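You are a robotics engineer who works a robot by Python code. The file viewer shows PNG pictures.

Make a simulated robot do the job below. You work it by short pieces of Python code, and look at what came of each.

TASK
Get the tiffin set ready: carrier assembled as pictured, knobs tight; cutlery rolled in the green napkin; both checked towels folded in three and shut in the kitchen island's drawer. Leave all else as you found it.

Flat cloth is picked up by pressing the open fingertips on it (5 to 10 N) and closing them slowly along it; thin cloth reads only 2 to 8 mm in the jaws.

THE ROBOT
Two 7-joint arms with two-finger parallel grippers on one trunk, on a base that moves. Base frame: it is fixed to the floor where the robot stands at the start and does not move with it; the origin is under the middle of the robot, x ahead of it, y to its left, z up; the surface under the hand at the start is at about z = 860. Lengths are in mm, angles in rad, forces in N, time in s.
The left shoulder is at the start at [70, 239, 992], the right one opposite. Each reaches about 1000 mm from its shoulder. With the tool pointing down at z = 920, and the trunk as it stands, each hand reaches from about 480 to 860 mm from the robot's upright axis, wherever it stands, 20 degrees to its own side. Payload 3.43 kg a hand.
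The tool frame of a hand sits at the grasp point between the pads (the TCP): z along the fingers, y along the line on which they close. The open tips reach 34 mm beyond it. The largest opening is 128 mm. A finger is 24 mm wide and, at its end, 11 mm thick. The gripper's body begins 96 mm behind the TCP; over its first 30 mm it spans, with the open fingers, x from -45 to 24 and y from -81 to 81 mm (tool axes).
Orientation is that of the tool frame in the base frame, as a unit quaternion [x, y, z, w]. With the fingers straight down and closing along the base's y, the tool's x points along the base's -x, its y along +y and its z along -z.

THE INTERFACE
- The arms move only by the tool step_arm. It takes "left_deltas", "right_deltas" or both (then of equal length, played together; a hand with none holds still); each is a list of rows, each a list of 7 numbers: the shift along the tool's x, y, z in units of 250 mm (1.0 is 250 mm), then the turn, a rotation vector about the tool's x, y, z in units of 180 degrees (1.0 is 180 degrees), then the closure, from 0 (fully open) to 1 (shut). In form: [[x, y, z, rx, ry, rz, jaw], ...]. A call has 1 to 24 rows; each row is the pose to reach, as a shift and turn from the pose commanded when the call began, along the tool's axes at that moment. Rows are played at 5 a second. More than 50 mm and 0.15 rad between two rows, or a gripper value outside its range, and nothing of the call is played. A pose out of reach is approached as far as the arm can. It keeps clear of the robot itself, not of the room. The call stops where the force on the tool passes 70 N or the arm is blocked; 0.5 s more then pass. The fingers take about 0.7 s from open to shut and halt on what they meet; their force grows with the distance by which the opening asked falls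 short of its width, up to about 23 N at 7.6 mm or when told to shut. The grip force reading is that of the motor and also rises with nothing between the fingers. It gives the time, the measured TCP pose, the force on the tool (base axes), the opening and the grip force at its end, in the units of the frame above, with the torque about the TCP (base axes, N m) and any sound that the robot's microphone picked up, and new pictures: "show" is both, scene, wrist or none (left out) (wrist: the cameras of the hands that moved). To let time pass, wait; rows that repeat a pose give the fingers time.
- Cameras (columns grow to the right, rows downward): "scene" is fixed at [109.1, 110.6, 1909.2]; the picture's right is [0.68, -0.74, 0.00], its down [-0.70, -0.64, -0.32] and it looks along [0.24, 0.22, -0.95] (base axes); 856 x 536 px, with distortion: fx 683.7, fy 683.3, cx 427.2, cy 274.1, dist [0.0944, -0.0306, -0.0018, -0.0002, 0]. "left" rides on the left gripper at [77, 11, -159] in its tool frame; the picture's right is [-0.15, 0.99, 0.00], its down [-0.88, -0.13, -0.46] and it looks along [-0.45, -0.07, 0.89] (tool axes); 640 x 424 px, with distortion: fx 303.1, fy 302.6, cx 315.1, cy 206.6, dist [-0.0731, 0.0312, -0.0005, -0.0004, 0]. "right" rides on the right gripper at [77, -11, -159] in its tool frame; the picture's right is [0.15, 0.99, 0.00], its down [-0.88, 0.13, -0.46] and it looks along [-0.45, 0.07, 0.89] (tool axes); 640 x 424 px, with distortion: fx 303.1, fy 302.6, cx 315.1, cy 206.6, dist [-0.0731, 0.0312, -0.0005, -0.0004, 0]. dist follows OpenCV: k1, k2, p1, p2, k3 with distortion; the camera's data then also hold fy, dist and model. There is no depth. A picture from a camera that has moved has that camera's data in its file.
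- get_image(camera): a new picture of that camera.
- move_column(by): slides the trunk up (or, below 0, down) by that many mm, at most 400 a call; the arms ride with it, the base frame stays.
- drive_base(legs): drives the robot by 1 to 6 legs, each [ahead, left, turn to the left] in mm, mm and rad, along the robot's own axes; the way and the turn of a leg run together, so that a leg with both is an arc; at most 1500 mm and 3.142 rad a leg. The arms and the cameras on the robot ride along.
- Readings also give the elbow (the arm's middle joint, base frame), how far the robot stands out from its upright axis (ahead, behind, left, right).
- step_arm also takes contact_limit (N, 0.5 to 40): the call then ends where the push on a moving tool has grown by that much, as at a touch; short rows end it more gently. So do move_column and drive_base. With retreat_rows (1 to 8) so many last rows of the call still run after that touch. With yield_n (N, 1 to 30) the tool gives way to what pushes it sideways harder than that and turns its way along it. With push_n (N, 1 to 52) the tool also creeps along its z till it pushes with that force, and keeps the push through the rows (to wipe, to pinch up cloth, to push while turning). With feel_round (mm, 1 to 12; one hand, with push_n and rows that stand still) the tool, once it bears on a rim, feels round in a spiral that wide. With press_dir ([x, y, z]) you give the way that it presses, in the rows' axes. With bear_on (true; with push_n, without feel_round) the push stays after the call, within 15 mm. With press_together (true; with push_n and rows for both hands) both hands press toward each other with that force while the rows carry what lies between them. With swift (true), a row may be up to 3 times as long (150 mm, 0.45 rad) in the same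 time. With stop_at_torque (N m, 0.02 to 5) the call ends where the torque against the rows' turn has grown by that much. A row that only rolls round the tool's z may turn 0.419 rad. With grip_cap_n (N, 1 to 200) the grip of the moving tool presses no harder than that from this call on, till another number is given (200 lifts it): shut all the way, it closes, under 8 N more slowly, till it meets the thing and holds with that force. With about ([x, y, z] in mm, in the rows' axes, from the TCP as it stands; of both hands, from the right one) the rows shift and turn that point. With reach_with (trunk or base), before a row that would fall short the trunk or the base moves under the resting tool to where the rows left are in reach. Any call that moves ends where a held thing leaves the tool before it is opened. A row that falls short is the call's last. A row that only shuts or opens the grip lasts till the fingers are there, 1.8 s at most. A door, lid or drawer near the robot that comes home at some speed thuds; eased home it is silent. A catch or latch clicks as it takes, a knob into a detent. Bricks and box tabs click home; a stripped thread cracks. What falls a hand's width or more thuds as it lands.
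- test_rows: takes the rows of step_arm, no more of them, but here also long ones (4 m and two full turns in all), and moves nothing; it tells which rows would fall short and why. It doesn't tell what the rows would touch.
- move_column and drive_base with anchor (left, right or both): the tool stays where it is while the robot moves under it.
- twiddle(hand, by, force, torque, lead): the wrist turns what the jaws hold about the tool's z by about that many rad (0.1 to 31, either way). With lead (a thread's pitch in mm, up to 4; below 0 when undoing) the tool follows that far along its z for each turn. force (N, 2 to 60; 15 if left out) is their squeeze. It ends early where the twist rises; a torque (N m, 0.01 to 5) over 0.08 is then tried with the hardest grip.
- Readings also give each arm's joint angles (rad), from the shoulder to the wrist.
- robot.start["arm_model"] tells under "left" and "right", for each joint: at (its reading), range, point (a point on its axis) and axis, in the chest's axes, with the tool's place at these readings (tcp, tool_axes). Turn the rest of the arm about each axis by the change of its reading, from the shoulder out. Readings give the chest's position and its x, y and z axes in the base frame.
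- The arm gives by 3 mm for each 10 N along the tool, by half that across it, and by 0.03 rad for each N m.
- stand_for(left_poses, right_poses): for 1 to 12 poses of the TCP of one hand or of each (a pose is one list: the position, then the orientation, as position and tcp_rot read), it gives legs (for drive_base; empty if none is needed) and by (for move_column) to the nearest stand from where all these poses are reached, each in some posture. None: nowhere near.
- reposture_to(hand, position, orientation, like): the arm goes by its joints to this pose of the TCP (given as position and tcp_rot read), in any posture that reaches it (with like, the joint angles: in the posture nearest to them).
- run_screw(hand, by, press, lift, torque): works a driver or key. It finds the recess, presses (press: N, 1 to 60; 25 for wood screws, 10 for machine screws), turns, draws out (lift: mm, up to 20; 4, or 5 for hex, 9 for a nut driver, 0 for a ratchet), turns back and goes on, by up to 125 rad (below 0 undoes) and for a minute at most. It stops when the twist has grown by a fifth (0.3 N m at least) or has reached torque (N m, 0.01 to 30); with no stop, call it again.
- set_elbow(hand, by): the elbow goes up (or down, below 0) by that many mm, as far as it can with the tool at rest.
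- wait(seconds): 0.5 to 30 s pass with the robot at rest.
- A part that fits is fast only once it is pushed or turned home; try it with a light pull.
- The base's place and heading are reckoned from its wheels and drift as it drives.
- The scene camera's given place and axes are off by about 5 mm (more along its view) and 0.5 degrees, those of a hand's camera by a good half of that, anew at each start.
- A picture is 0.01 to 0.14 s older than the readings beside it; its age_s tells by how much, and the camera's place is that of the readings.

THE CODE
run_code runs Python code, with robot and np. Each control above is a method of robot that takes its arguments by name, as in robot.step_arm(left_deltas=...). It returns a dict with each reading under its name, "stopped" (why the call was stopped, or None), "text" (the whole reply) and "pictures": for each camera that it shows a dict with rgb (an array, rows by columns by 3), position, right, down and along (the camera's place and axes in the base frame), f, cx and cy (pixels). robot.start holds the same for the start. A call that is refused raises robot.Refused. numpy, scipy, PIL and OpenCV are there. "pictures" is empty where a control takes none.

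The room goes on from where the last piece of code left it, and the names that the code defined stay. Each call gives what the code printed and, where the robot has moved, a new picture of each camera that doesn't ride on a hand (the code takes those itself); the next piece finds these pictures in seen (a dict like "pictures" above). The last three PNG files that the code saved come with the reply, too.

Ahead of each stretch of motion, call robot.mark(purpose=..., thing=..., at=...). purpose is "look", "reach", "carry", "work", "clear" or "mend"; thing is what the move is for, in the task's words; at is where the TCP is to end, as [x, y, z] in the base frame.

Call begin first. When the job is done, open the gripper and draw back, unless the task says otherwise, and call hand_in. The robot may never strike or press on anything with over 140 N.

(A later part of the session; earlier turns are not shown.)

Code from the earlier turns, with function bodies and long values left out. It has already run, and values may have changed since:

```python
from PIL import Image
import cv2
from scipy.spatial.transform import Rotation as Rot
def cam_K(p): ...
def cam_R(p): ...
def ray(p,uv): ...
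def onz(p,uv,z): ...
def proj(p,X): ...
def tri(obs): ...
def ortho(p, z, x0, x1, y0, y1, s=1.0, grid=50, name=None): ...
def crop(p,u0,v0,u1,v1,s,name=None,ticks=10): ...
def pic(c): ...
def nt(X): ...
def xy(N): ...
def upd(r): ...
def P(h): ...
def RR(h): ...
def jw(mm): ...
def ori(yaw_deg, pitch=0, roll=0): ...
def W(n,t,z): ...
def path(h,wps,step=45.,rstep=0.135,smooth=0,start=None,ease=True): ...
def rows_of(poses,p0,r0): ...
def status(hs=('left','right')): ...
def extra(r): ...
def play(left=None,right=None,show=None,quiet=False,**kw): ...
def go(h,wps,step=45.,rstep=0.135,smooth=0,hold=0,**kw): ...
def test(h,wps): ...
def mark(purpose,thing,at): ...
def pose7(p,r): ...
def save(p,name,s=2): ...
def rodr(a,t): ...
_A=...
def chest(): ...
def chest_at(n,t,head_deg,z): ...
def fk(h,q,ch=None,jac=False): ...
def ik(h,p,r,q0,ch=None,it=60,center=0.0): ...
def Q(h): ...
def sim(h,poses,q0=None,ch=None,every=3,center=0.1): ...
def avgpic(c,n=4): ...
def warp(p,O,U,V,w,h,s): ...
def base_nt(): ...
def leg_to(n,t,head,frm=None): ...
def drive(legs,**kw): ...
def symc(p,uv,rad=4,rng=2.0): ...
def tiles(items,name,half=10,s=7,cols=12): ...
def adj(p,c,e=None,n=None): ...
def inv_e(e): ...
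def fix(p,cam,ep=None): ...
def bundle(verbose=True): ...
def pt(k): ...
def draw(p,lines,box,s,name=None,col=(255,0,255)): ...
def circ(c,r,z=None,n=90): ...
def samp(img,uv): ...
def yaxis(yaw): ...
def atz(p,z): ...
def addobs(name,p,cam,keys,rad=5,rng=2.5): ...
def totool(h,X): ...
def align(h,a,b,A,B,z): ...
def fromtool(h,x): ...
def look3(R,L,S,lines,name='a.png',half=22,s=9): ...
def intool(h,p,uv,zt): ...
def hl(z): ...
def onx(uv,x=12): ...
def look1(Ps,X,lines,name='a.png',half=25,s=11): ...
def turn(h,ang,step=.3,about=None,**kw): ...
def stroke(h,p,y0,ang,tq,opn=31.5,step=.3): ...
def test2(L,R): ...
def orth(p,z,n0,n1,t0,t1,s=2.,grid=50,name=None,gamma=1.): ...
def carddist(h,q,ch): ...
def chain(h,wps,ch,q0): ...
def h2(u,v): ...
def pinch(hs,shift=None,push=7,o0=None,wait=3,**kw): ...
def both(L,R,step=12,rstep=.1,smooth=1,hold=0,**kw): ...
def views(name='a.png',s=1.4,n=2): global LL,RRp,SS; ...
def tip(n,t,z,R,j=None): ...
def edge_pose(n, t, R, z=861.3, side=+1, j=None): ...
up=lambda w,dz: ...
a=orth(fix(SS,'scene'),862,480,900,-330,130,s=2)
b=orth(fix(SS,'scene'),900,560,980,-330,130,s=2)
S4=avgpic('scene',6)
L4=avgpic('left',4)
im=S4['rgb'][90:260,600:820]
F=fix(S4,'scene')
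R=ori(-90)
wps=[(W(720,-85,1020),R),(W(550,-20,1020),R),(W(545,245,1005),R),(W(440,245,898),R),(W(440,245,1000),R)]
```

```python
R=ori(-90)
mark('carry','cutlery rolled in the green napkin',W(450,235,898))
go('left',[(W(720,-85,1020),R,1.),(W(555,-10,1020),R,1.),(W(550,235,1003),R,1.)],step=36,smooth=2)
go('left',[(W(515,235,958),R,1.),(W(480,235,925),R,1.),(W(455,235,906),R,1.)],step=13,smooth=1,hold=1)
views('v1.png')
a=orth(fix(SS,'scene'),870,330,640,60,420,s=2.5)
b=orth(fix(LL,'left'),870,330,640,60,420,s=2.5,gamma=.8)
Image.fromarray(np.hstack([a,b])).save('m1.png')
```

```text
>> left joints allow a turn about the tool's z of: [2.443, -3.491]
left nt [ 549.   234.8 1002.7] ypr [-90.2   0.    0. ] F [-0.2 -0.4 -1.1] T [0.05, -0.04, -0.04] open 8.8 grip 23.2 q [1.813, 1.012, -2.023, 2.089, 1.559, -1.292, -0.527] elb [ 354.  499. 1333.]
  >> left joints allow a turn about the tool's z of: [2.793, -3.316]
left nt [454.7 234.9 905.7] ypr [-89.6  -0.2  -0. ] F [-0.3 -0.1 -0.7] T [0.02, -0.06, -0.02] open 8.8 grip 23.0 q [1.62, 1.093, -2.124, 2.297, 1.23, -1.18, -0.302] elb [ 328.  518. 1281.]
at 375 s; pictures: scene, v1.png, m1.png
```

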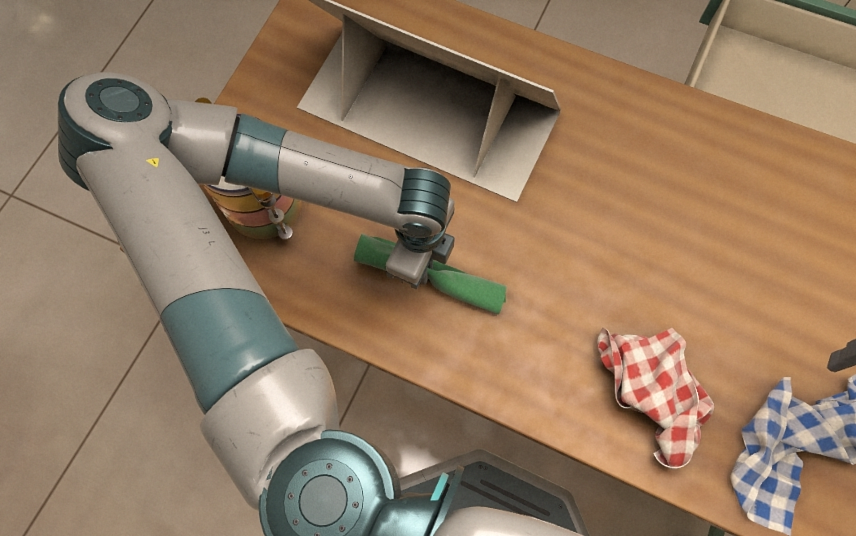

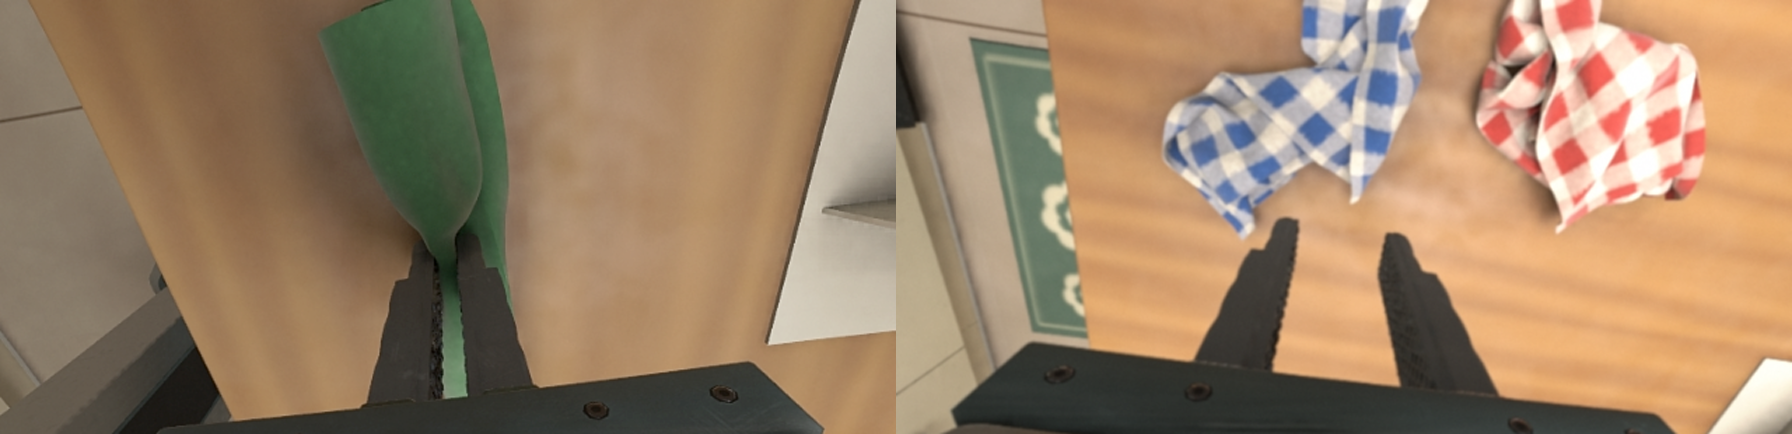

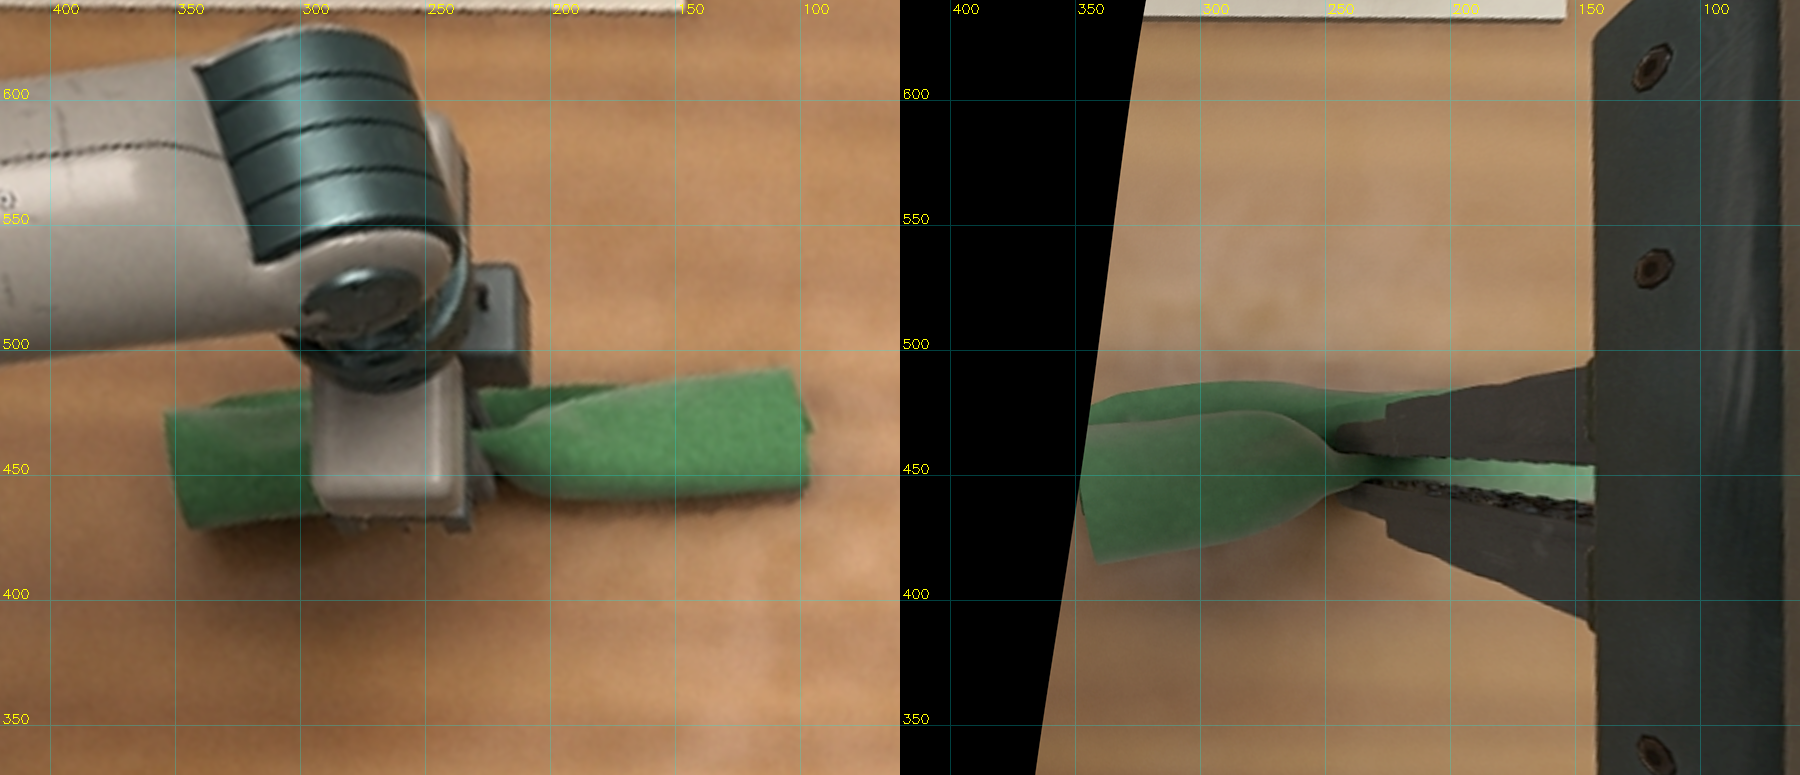

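```python
R=ori(-90)
go('left',[(W(458,235,899.5),R,1.)],step=4,hold=1)
mark('clear','cutlery rolled in the green napkin',W(458,235,990))
go('left',[(W(458,235,900),R,jw(20)),(W(458,235,903),R,jw(38))],step=2,hold=1,quiet=True)
go('left',[(W(458,235,950),R,jw(42)),(W(458,200,1010),R,jw(42))],step=22,smooth=1,hold=1)
views('v1.png')
a=orth(fix(SS,'scene'),870,330,640,60,420,s=2.5)
b=orth(fix(LL,'left'),870,330,640,60,420,s=2.5,gamma=.8)
Image.fromarray(np.hstack([a,b])).save('m1.png')
```

```text
>> left joints allow a turn about the tool's z of: [2.793, -3.316]
left nt [458.3 234.6 900.1] ypr [-90.2  -0.1  -0.1] F [-0.7  0.3 -0.1] T [-0.06, -0.14, -0.01] open 8.8 grip 23.4 q [1.609, 1.084, -2.124, 2.279, 1.227, -1.169, -0.316] elb [ 331.  517. 1279.]
  >> left joints allow a turn about the tool's z of: [2.793, -3.316]
  >> left joints allow a turn about the tool's z of: [2.618, -3.142]
left nt [ 458.7  200.8 1010. ] ypr [-90.3  -0.1  -0.2] F [-0.2  0.7 -0.3] T [-0.11, -0.07, -0.02] open 40.8 grip 0.0 q [1.836, 1.049, -2.023, 2.384, 1.501, -1.323, -0.264] elb [ 340.  507. 1332.]
at 378 s; pictures: scene, v1.png, m1.png
```

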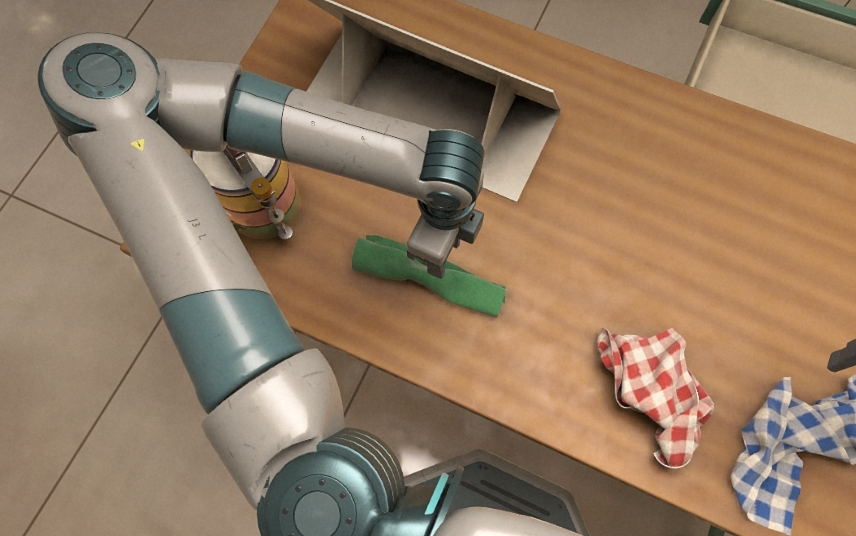

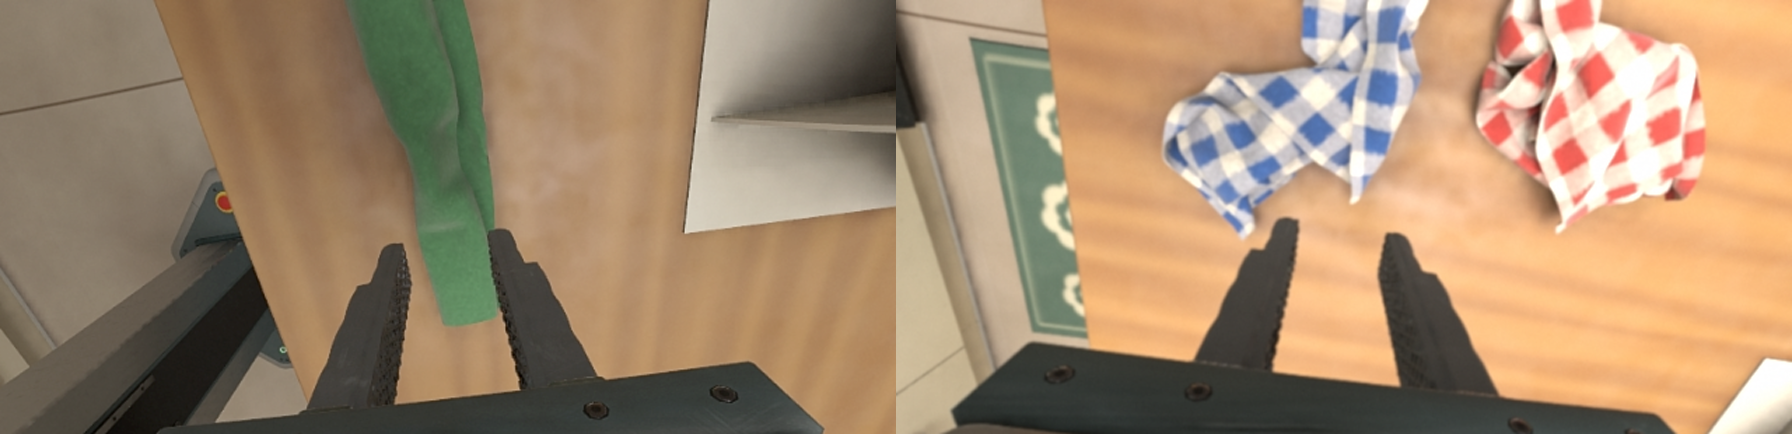

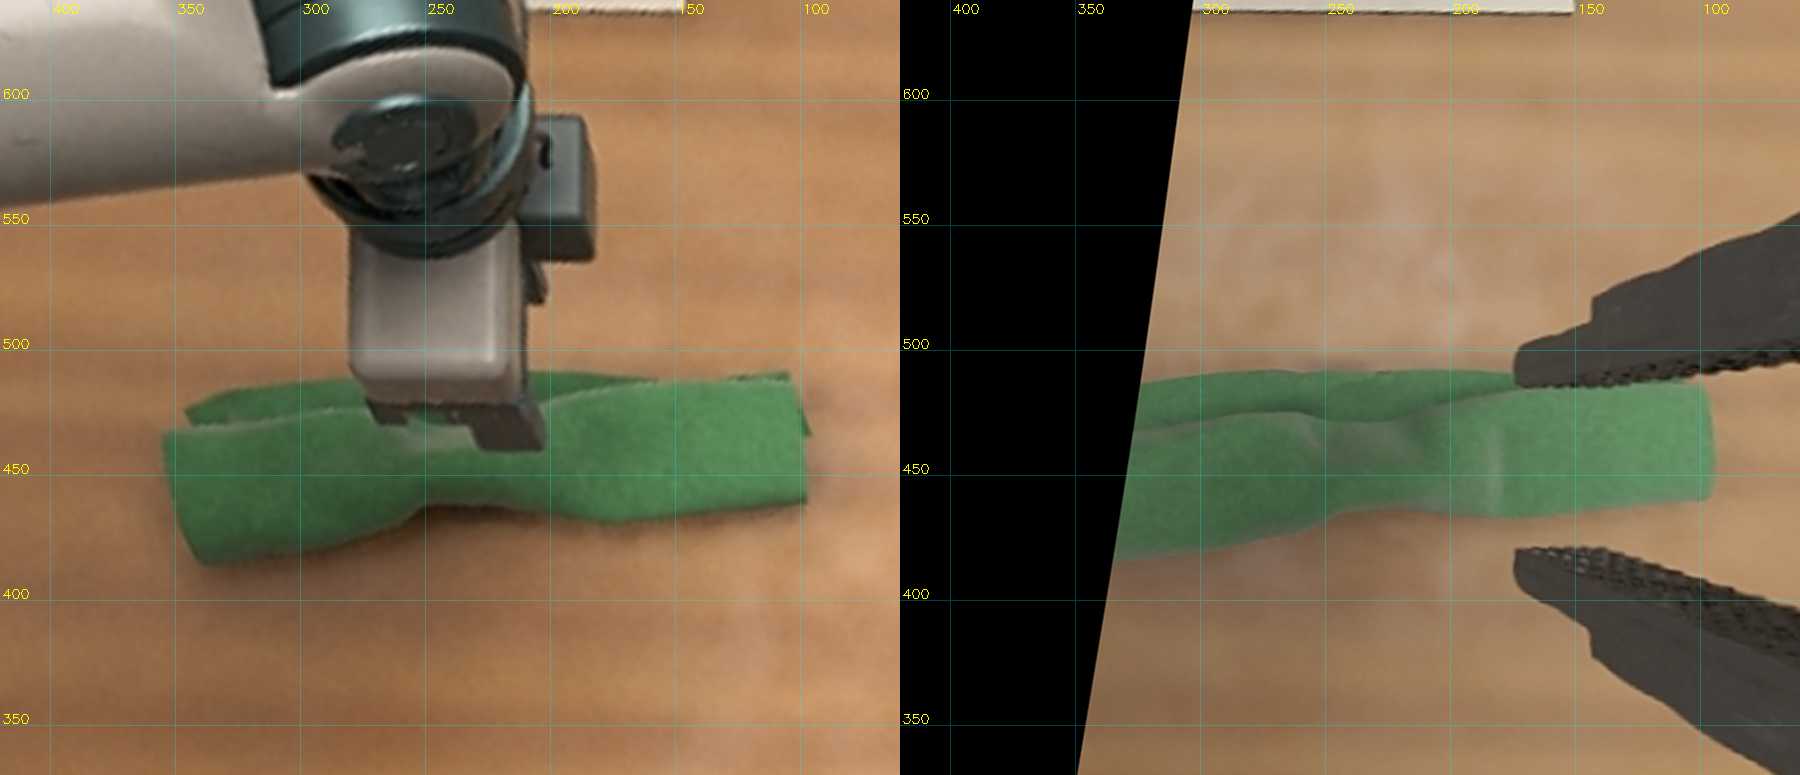

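```python
S4=avgpic('scene',8);R4=avgpic('right',8)
a=orth(fix(S4,'scene'),872,300,580,-290,-30,s=3.4)
b=orth(fix(R4,'right'),872,300,580,-290,-30,s=3.4,gamma=1.3)
Image.fromarray(np.hstack([a,b])).save('m1.png')
a=orth(fix(S4,'scene'),872,300,610,-520,-270,s=3.4)
b=orth(fix(R4,'right'),872,300,610,-520,-270,s=3.4,gamma=1.3)
Image.fromarray(np.hstack([a,b])).save('m2.png')
Image.fromarray(cv2.resize((255*(R4['rgb'][:200,170:620]/255.)**1.3).astype(np.uint8),None,fx=4,fy=4,interpolation=cv2.INTER_CUBIC)).save('m3.png')
```

```text
at 378 s; pictures: m1.png, m2.png, m3.png
```

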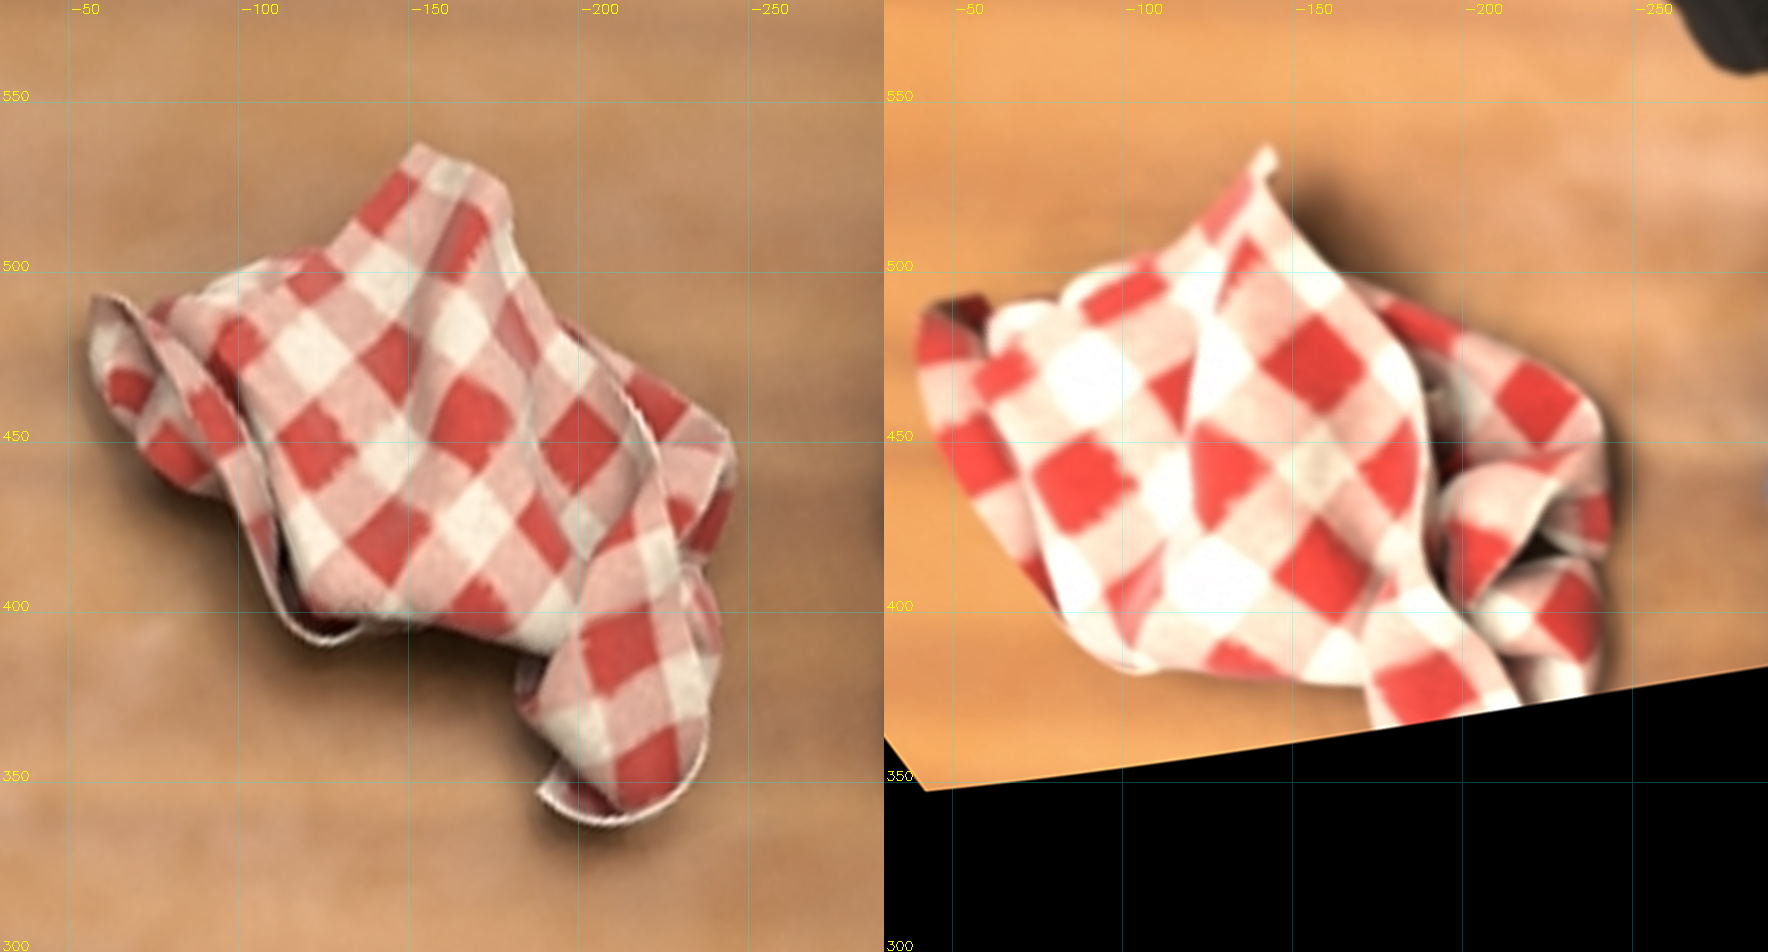

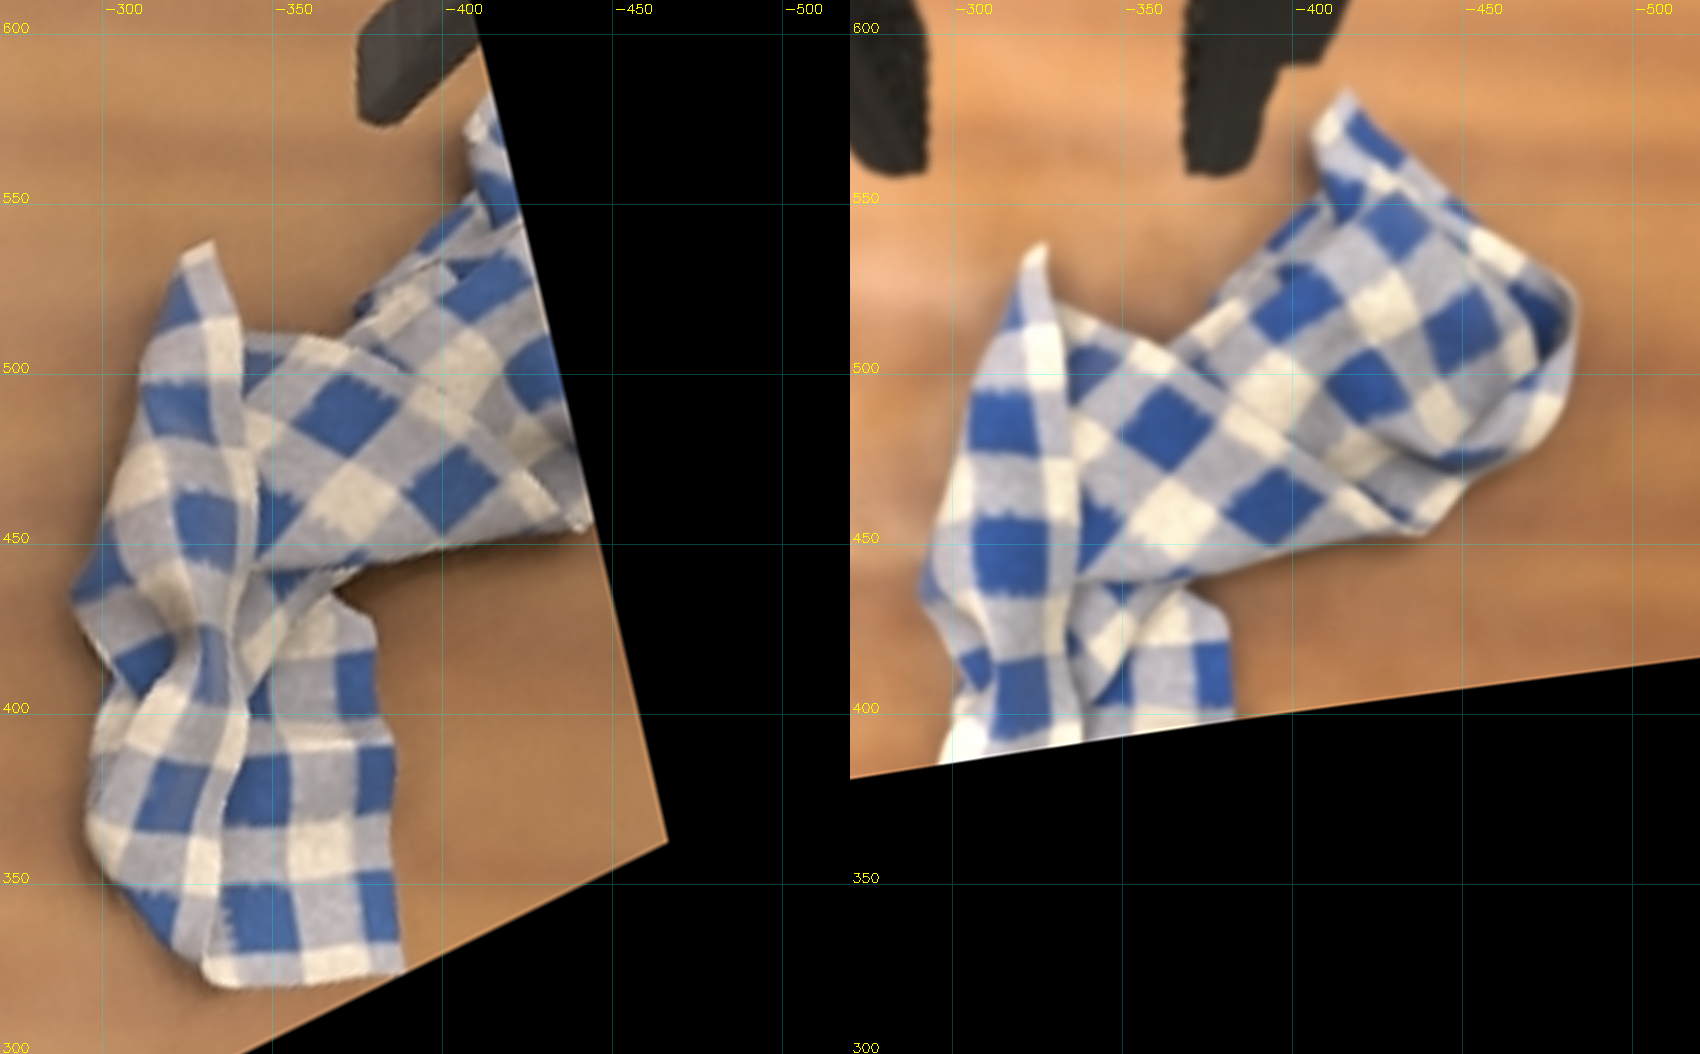

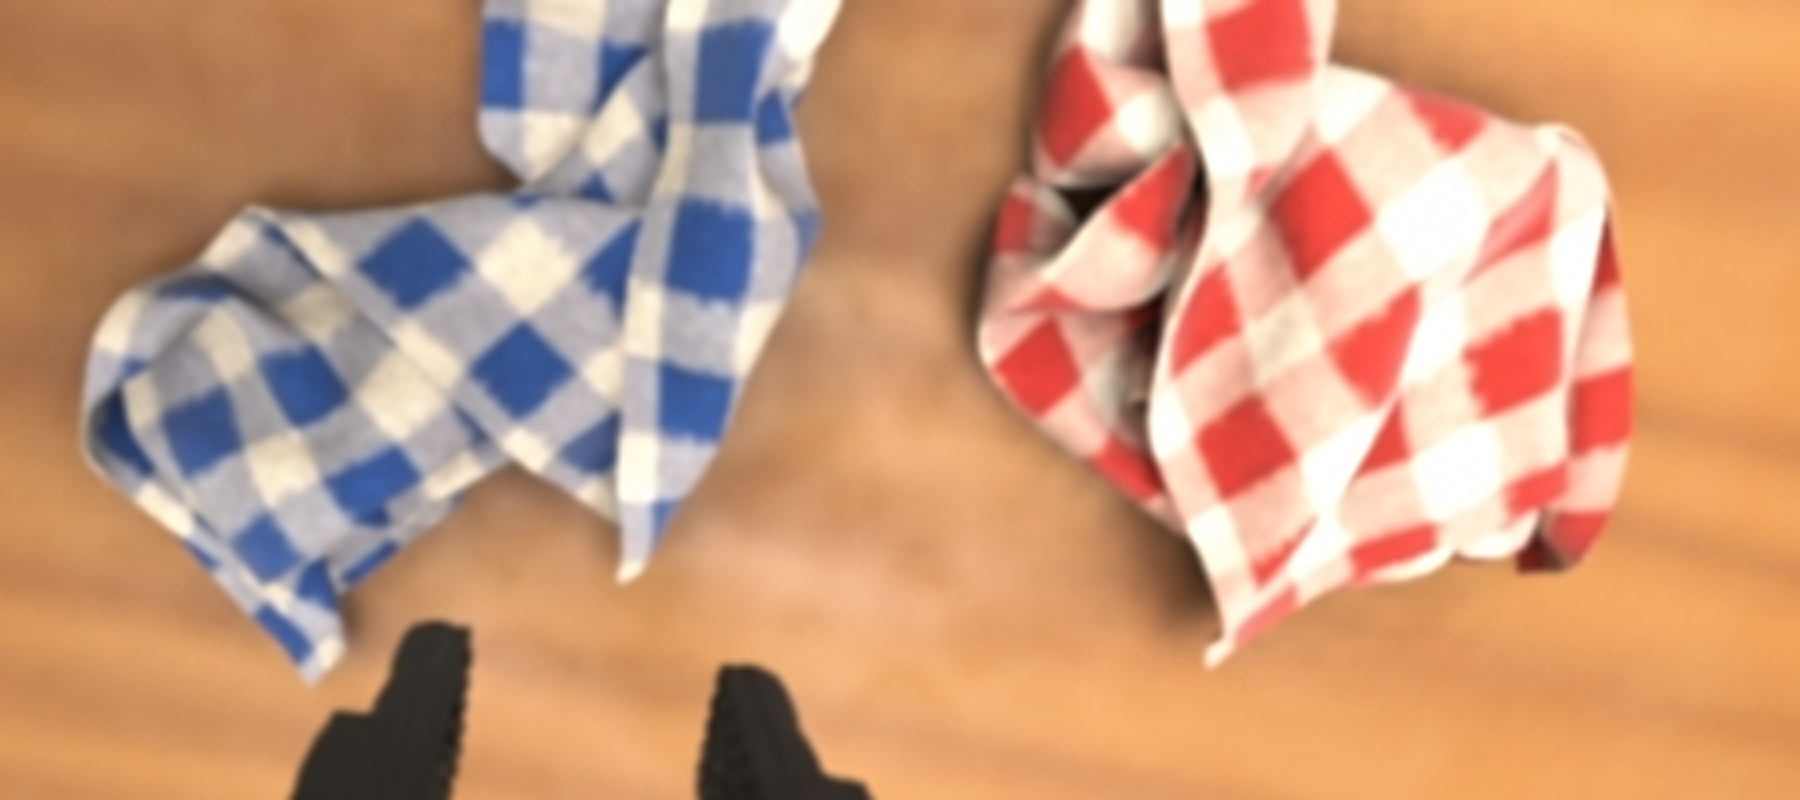

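```python
FS=fix(S4,'scene');FR=fix(R4,'right')
def o2uv(F,x,y,z,n1,t1,s): return proj(F,W(n1-y/s,t1-x/s,z)[None])[0]
def T2(a,b,n1=580,t1=-30,s=3.4,z=872,w=884):
    r=tri([(FS,o2uv(FS,a[0],a[1],z,n1,t1,s)),(FR,o2uv(FR,b[0]-w,b[1],z,n1,t1,s))]);return r
for nm,a,b in [('A',(418,144),(1269,145)),('red sq near A',(385,200),(1225,205)),('red2',(460,240),(1245,265)),('red 3',(312,275),(1125,295)),('red mid',(470,425),(1228,475)),('red R',(580,440),(1392,470)),('red L',(315,445),(1080,485)),('red near',(625,650),(1425,690)),('red far right',(655,405),(1537,400))]:
    r=T2(a,b);print(nm,r if not isinstance(r,tuple) else (nt(r[0]).round(1),r[1:]))
print(_A['right'][5])
```

```text
A (array([ 533.7, -150.4,  883.7]), ([0.56, 0.56],))
red sq near A (array([ 516.1, -140.1,  887.2]), ([0.46, 0.46],))
red2 (array([ 496.8, -157.5,  906.8]), ([0.25, 0.25],))
red 3 (array([ 490.5, -117.5,  895.5]), ([0.44, 0.44],))
red mid (array([ 441.4, -158.4,  915.5]), ([0.39, 0.39],))
red R (array([ 442.1, -193.3,  900.2]), ([0.01, 0.01],))
red L (array([ 438.2, -115.7,  909.2]), ([0.14, 0.14],))
red near (array([ 382.3, -204.5,  903.8]), ([1.25, 1.25],))
red far right (array([ 461.6, -222.4,  872. ]), ([0.78, 0.78],))
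[[-1.15192  2.96706]
 [-0.40143  2.56563]
 [-2.56563  2.56563]
 [ 0.03491  2.51327]
 [-2.86234  2.86234]
 [-2.00713  2.00713]
 [-3.00197  3.00197]]
at 378 s; pictures: none, as the robot has not moved
```

```python
def lean(R,dn,dt):
    # lean the hand's body toward +n by dn deg and toward +t by dt deg (world)
    en=W(1,0,0)-W(0,0,0);et=W(0,1,0)-W(0,0,0)
    return Rot.from_rotvec(np.radians(dn)*et-np.radians(dt)*en)*R
ch=chest();print(nt(ch[0]))
for yaw in (0,-45,-90,-135,-180):
  for dn in (0,15):
    q,w=sim('right',path('right',[(W(450,-260,1030),ori(0,15),0),(W(350,-195,897),lean(ori(yaw),dn,0),0)]),every=0)
    print(yaw,dn,q.round(2),round(w,1))
test('right',[(W(450,-260,1030),ori(0,15)),(W(350,-195,897),ori(0,0))])
test('right',[(W(450,-260,1030),ori(0,15)),(W(350,-195,897),ori(0,15))])
print(lean(ori(0),15,0).as_quat(),ori(0,15).as_quat())
```

```text
[  42.19215784  -89.5423465  1282.8       ]
0 0 [ 1.24  0.5  -1.81  2.47 -2.05  1.57 -1.13] 9.1
0 15 [ 1.31  0.54 -1.83  2.35 -1.75  1.39 -1.32] 0.0
-45 0 [ 1.21  0.5  -1.77  2.46 -2.04  1.59 -0.37] 12.4
-45 15 [ 1.3   0.54 -1.81  2.35 -1.75  1.4  -0.53] 0.0
-90 0 [ 1.25  0.5  -1.82  2.48 -2.05  1.56  0.45] 6.5
-90 15 [ 1.29  0.55 -1.8   2.35 -1.75  1.41  0.25] 0.0
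-135 0 [ 1.25  0.5  -1.82  2.48 -2.05  1.56  1.24] 6.6
-135 15 [ 1.28  0.55 -1.8   2.35 -1.75  1.42  1.04] 0.0
-180 0 [ 1.21  0.51 -1.78  2.48 -2.06  1.59  2.01] 8.7
-180 15 [ 1.27  0.55 -1.78  2.35 -1.76  1.43  1.82] 0.0
every row is in reach
every row is in reach
[-0.15308185  0.97955544 -0.02015361 -0.12896092] [-0.15308185  0.97955544 -0.02015361 -0.12896092]
at 378 s; pictures: scene
```

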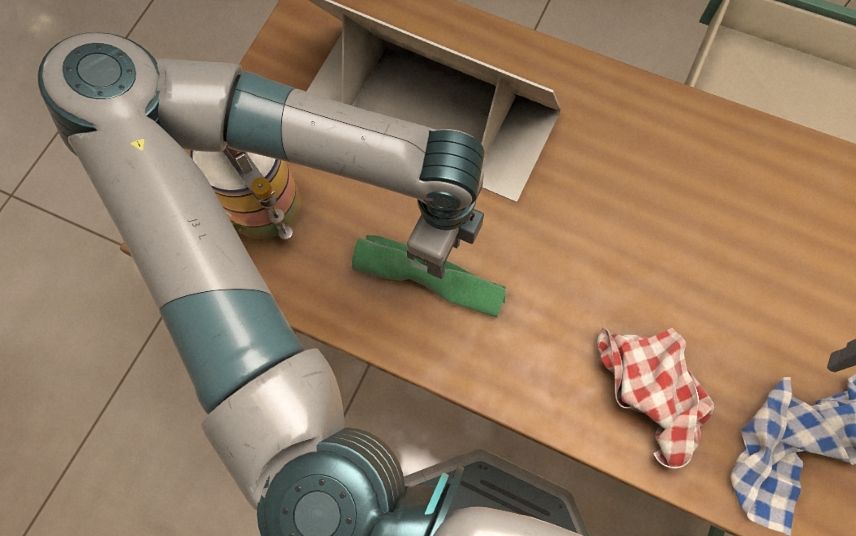

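```python
mark('reach','corners of the red checked towel',W(515,-149,897))
both([(W(490,100,1020),ori(-60),jw(55)),(W(545,-85,1000),ori(0),jw(70))],[(W(385,-265,1000),ori(0,14),jw(50))],step=36,rstep=.13,smooth=1,hold=1)
S4=avgpic('scene',4);R4=avgpic('right',6);L4=avgpic('left',6)
g=lambda im,k:(255*(im/255.)**k).astype(np.uint8)
Image.fromarray(cv2.resize(g(R4['rgb'][:300,200:640],1.3),None,fx=3.5,fy=3.5,interpolation=cv2.INTER_CUBIC)).save('m1.png')
Image.fromarray(cv2.resize(g(L4['rgb'][:300,20:460],.9),None,fx=3.5,fy=3.5,interpolation=cv2.INTER_CUBIC)).save('m2.png')
a=orth(fix(L4,'left'),885,300,580,-290,-30,s=3.4)
b=orth(fix(R4,'right'),885,300,580,-290,-30,s=3.4,gamma=1.3)
Image.fromarray(np.hstack([a,b])).save('m3.png')
```

```text
>> left joints allow a turn about the tool's z of: [4.538, -1.396] | right joints allow a turn about the tool's z of: [4.538, -1.396]
left nt [545.8 -85.  999.5] ypr [ 0.2 -0.1  0.5] F [-0.3  1.3 -0.6] T [-0.21, -0.12, -0.03] open 68.8 grip 0.1 q [1.709, 0.274, -1.878, 1.927, 1.599, -1.279, 1.627] elb [ 524.  237. 1336.]
right nt [ 385.1 -266.3 1000.5] ypr [-0.1 14.2  0.1] F [1.2 1.  0.4] T [-0.2, 0.13, 0.03] open 49.8 grip 0.1 q [1.524, 0.768, -1.716, 2.426, -1.485, 1.457, -1.491] elb [ 440. -602. 1267.]
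at 383 s; pictures: scene, m1.png, m2.png, m3.png
```

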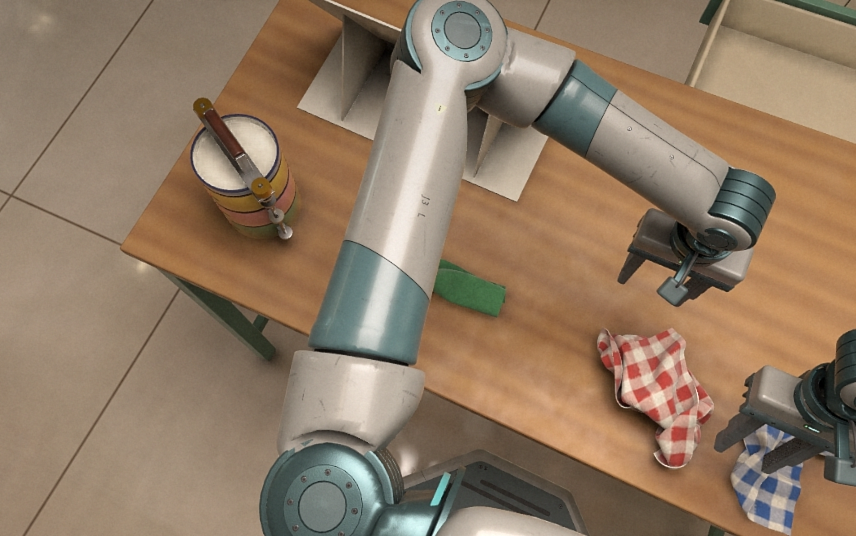

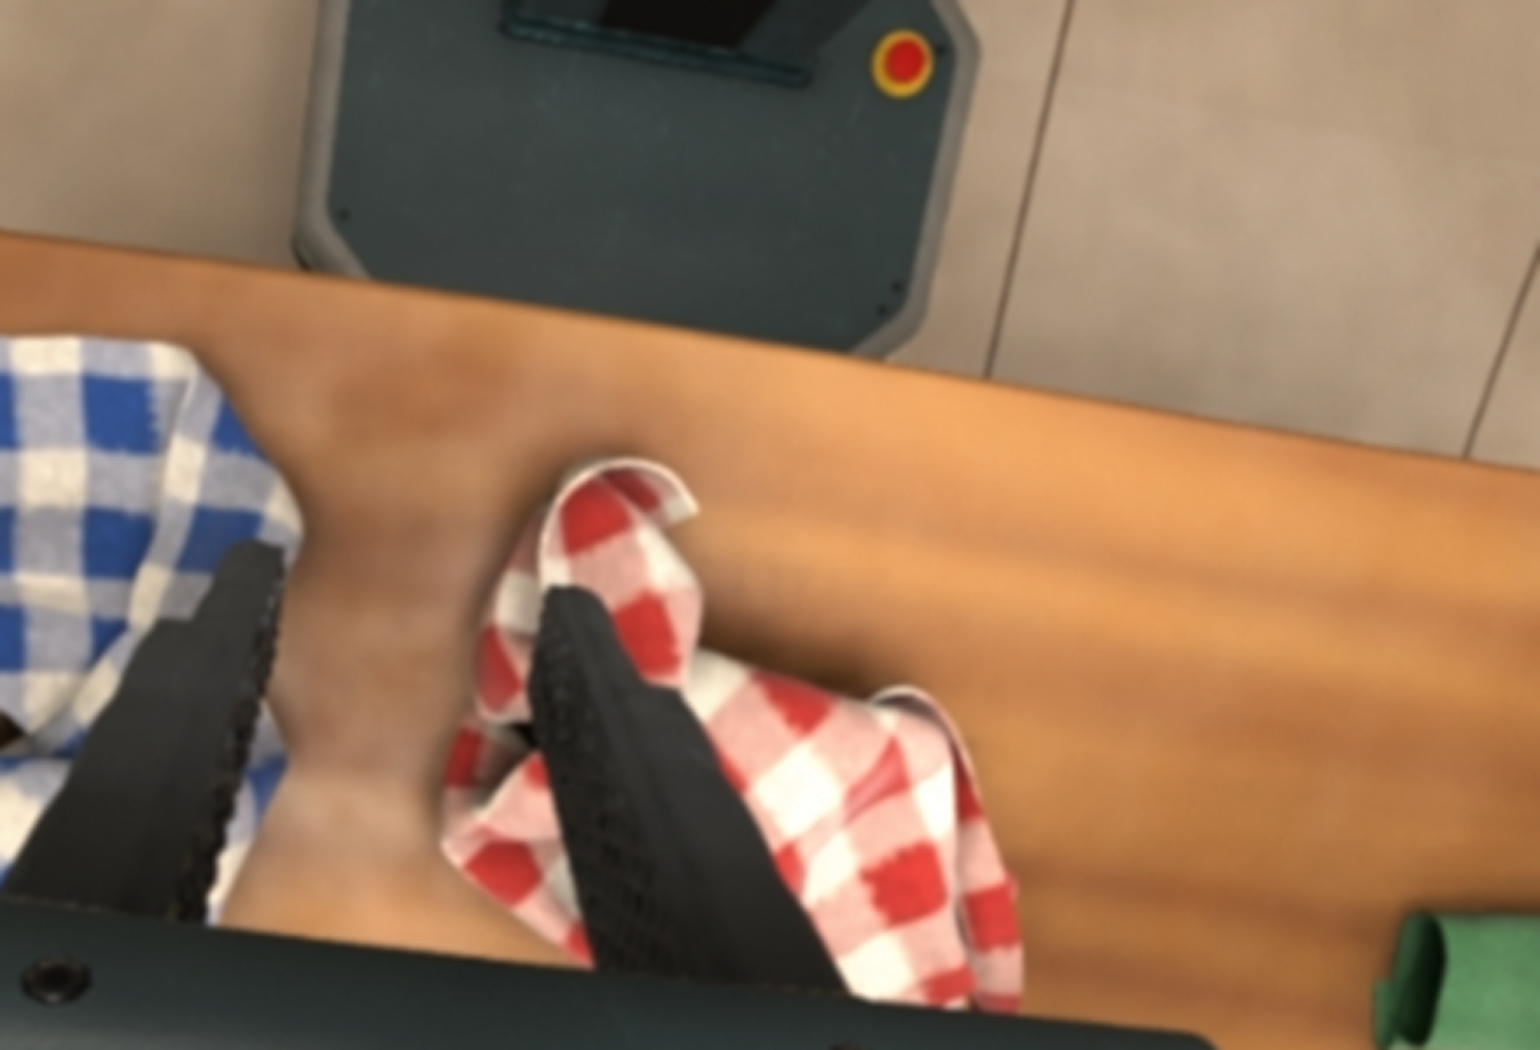

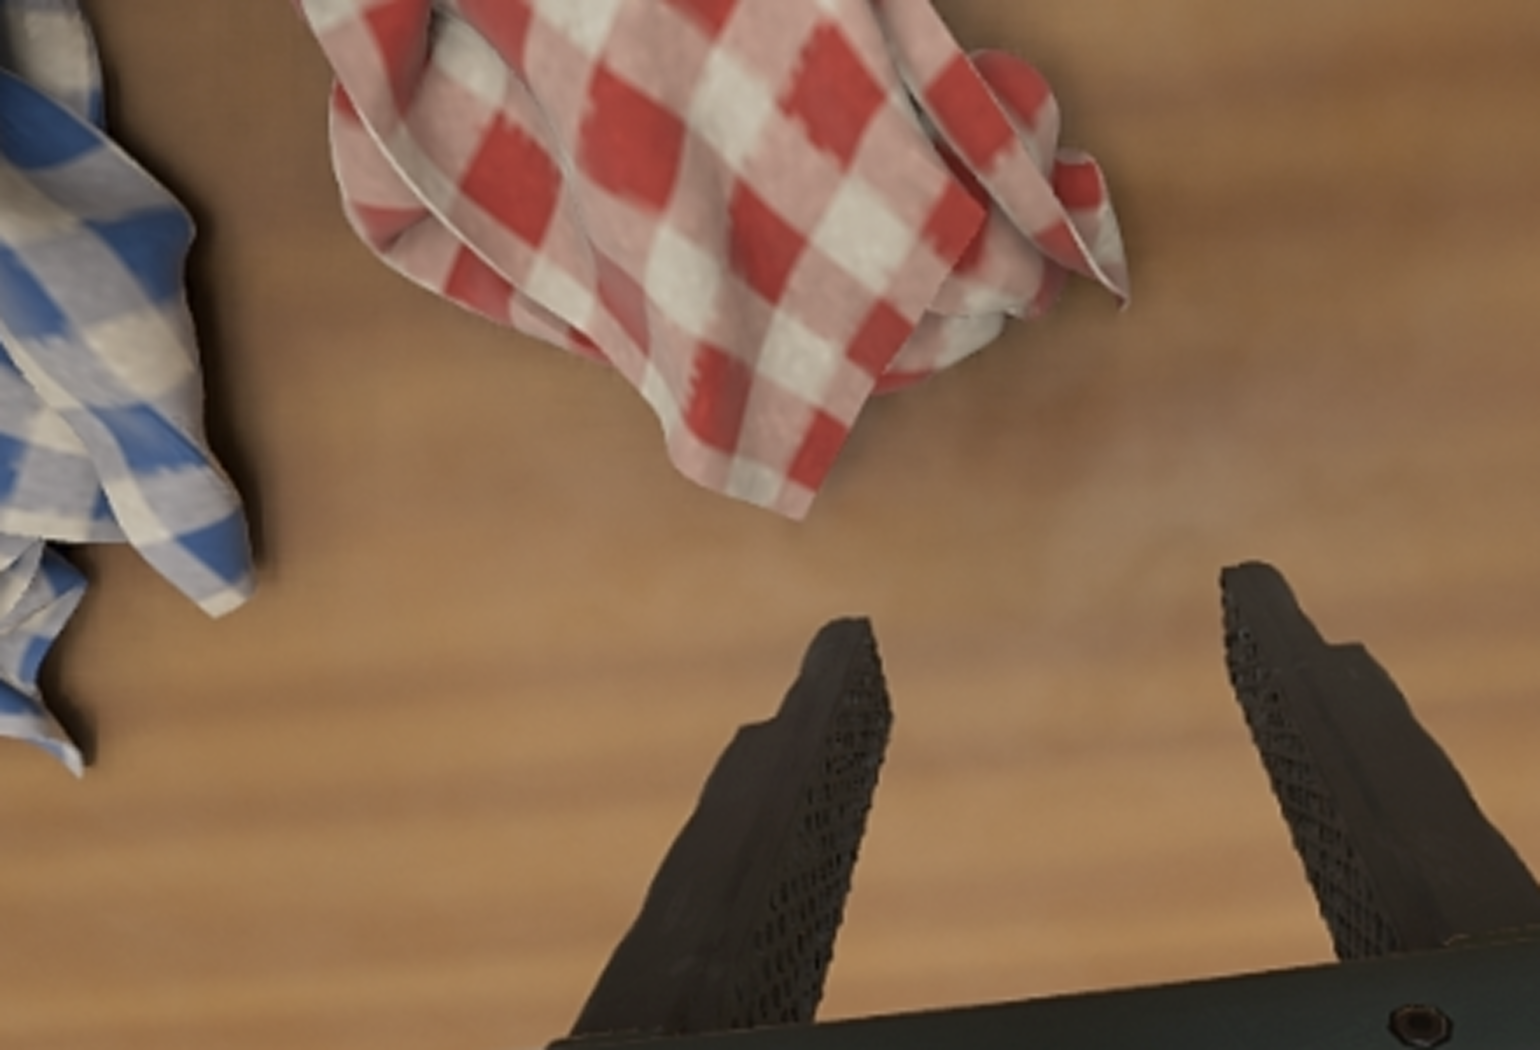

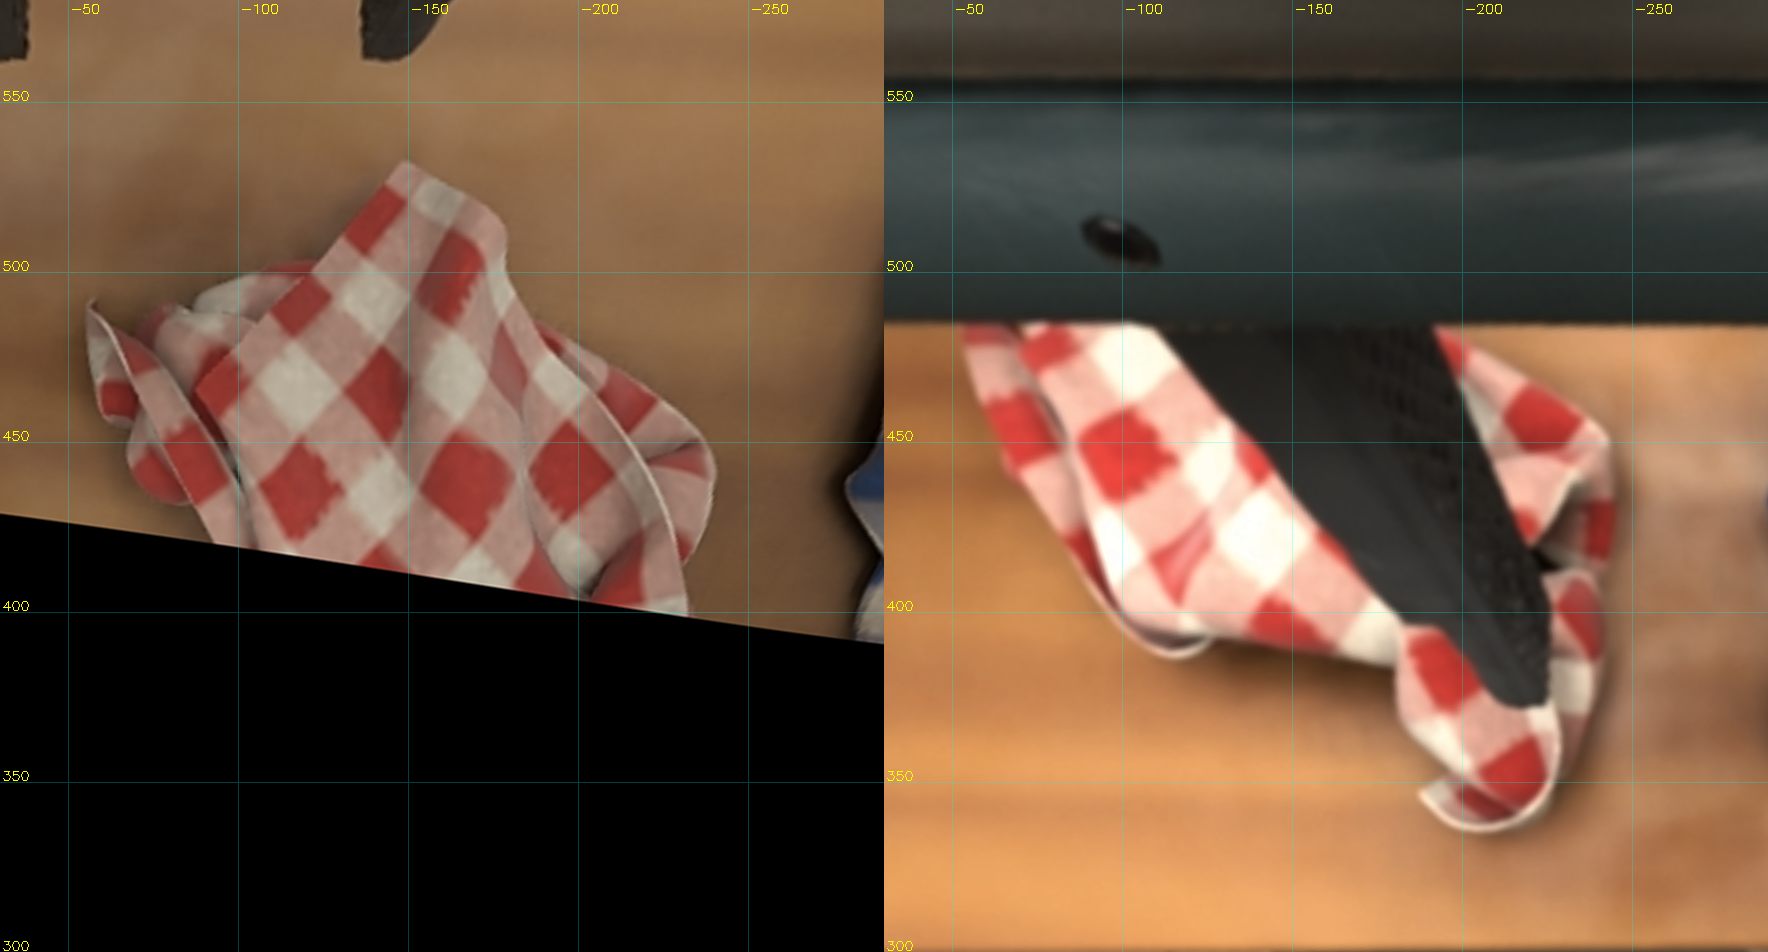

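```python
FS=fix(S4,'scene');FR=fix(R4,'right');FL=fix(L4,'left')
def big(im,x0,y0,x1,y1,k,gm=1.): return cv2.resize(g(im['rgb'][y0:y1,x0:x1],gm),None,fx=k,fy=k,interpolation=cv2.INTER_CUBIC)
Image.fromarray(np.hstack([big(S4,640,410,720,480,11),big(R4,330,120,410,190,11,1.3)])).save('m1.png')
r=tri([(FS,o2uv(FS,537,792,872,580,-30,3.4)),(FR,o2uv(FR,1419-884,795,885,580,-30,3.4))]);print(nt(r[0]),r[1])
r=tri([(FS,o2uv(FS,645,770,872,580,-30,3.4)),(FR,o2uv(FR,1515-884,770,885,580,-30,3.4))]);print('red sq',nt(r[0]),r[1])
r=tri([(FS,o2uv(FS,580,735,872,580,-30,3.4)),(FR,o2uv(FR,1440-884,742,885,580,-30,3.4))]);print('white sq',nt(r[0]),r[1])
r=tri([(FS,o2uv(FS,610,825,872,580,-30,3.4)),(FR,o2uv(FR,1482-884,830,885,580,-30,3.4))]);print('rim',nt(r[0]),r[1])
r=tri([(FS,o2uv(FS,418,144,872,580,-30,3.4)),(FL,o2uv(FL,404,161,885,580,-30,3.4))]);print('A',nt(r[0]),r[1])
```

```text
[ 345.77211028 -185.86803878  879.91221709] [0.31, 0.31]
red sq [ 352.30531003 -215.89204478  883.98598236] [1.33, 1.33]
white sq [ 360.71118302 -195.49178016  890.54936193] [0.93, 0.93]
rim [ 335.42695118 -205.91044557  884.29905398] [0.46, 0.46]
A [ 533.74928081 -150.31541729  881.50989451] [0.6, 0.6]
at 383 s; pictures: m1.png
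```

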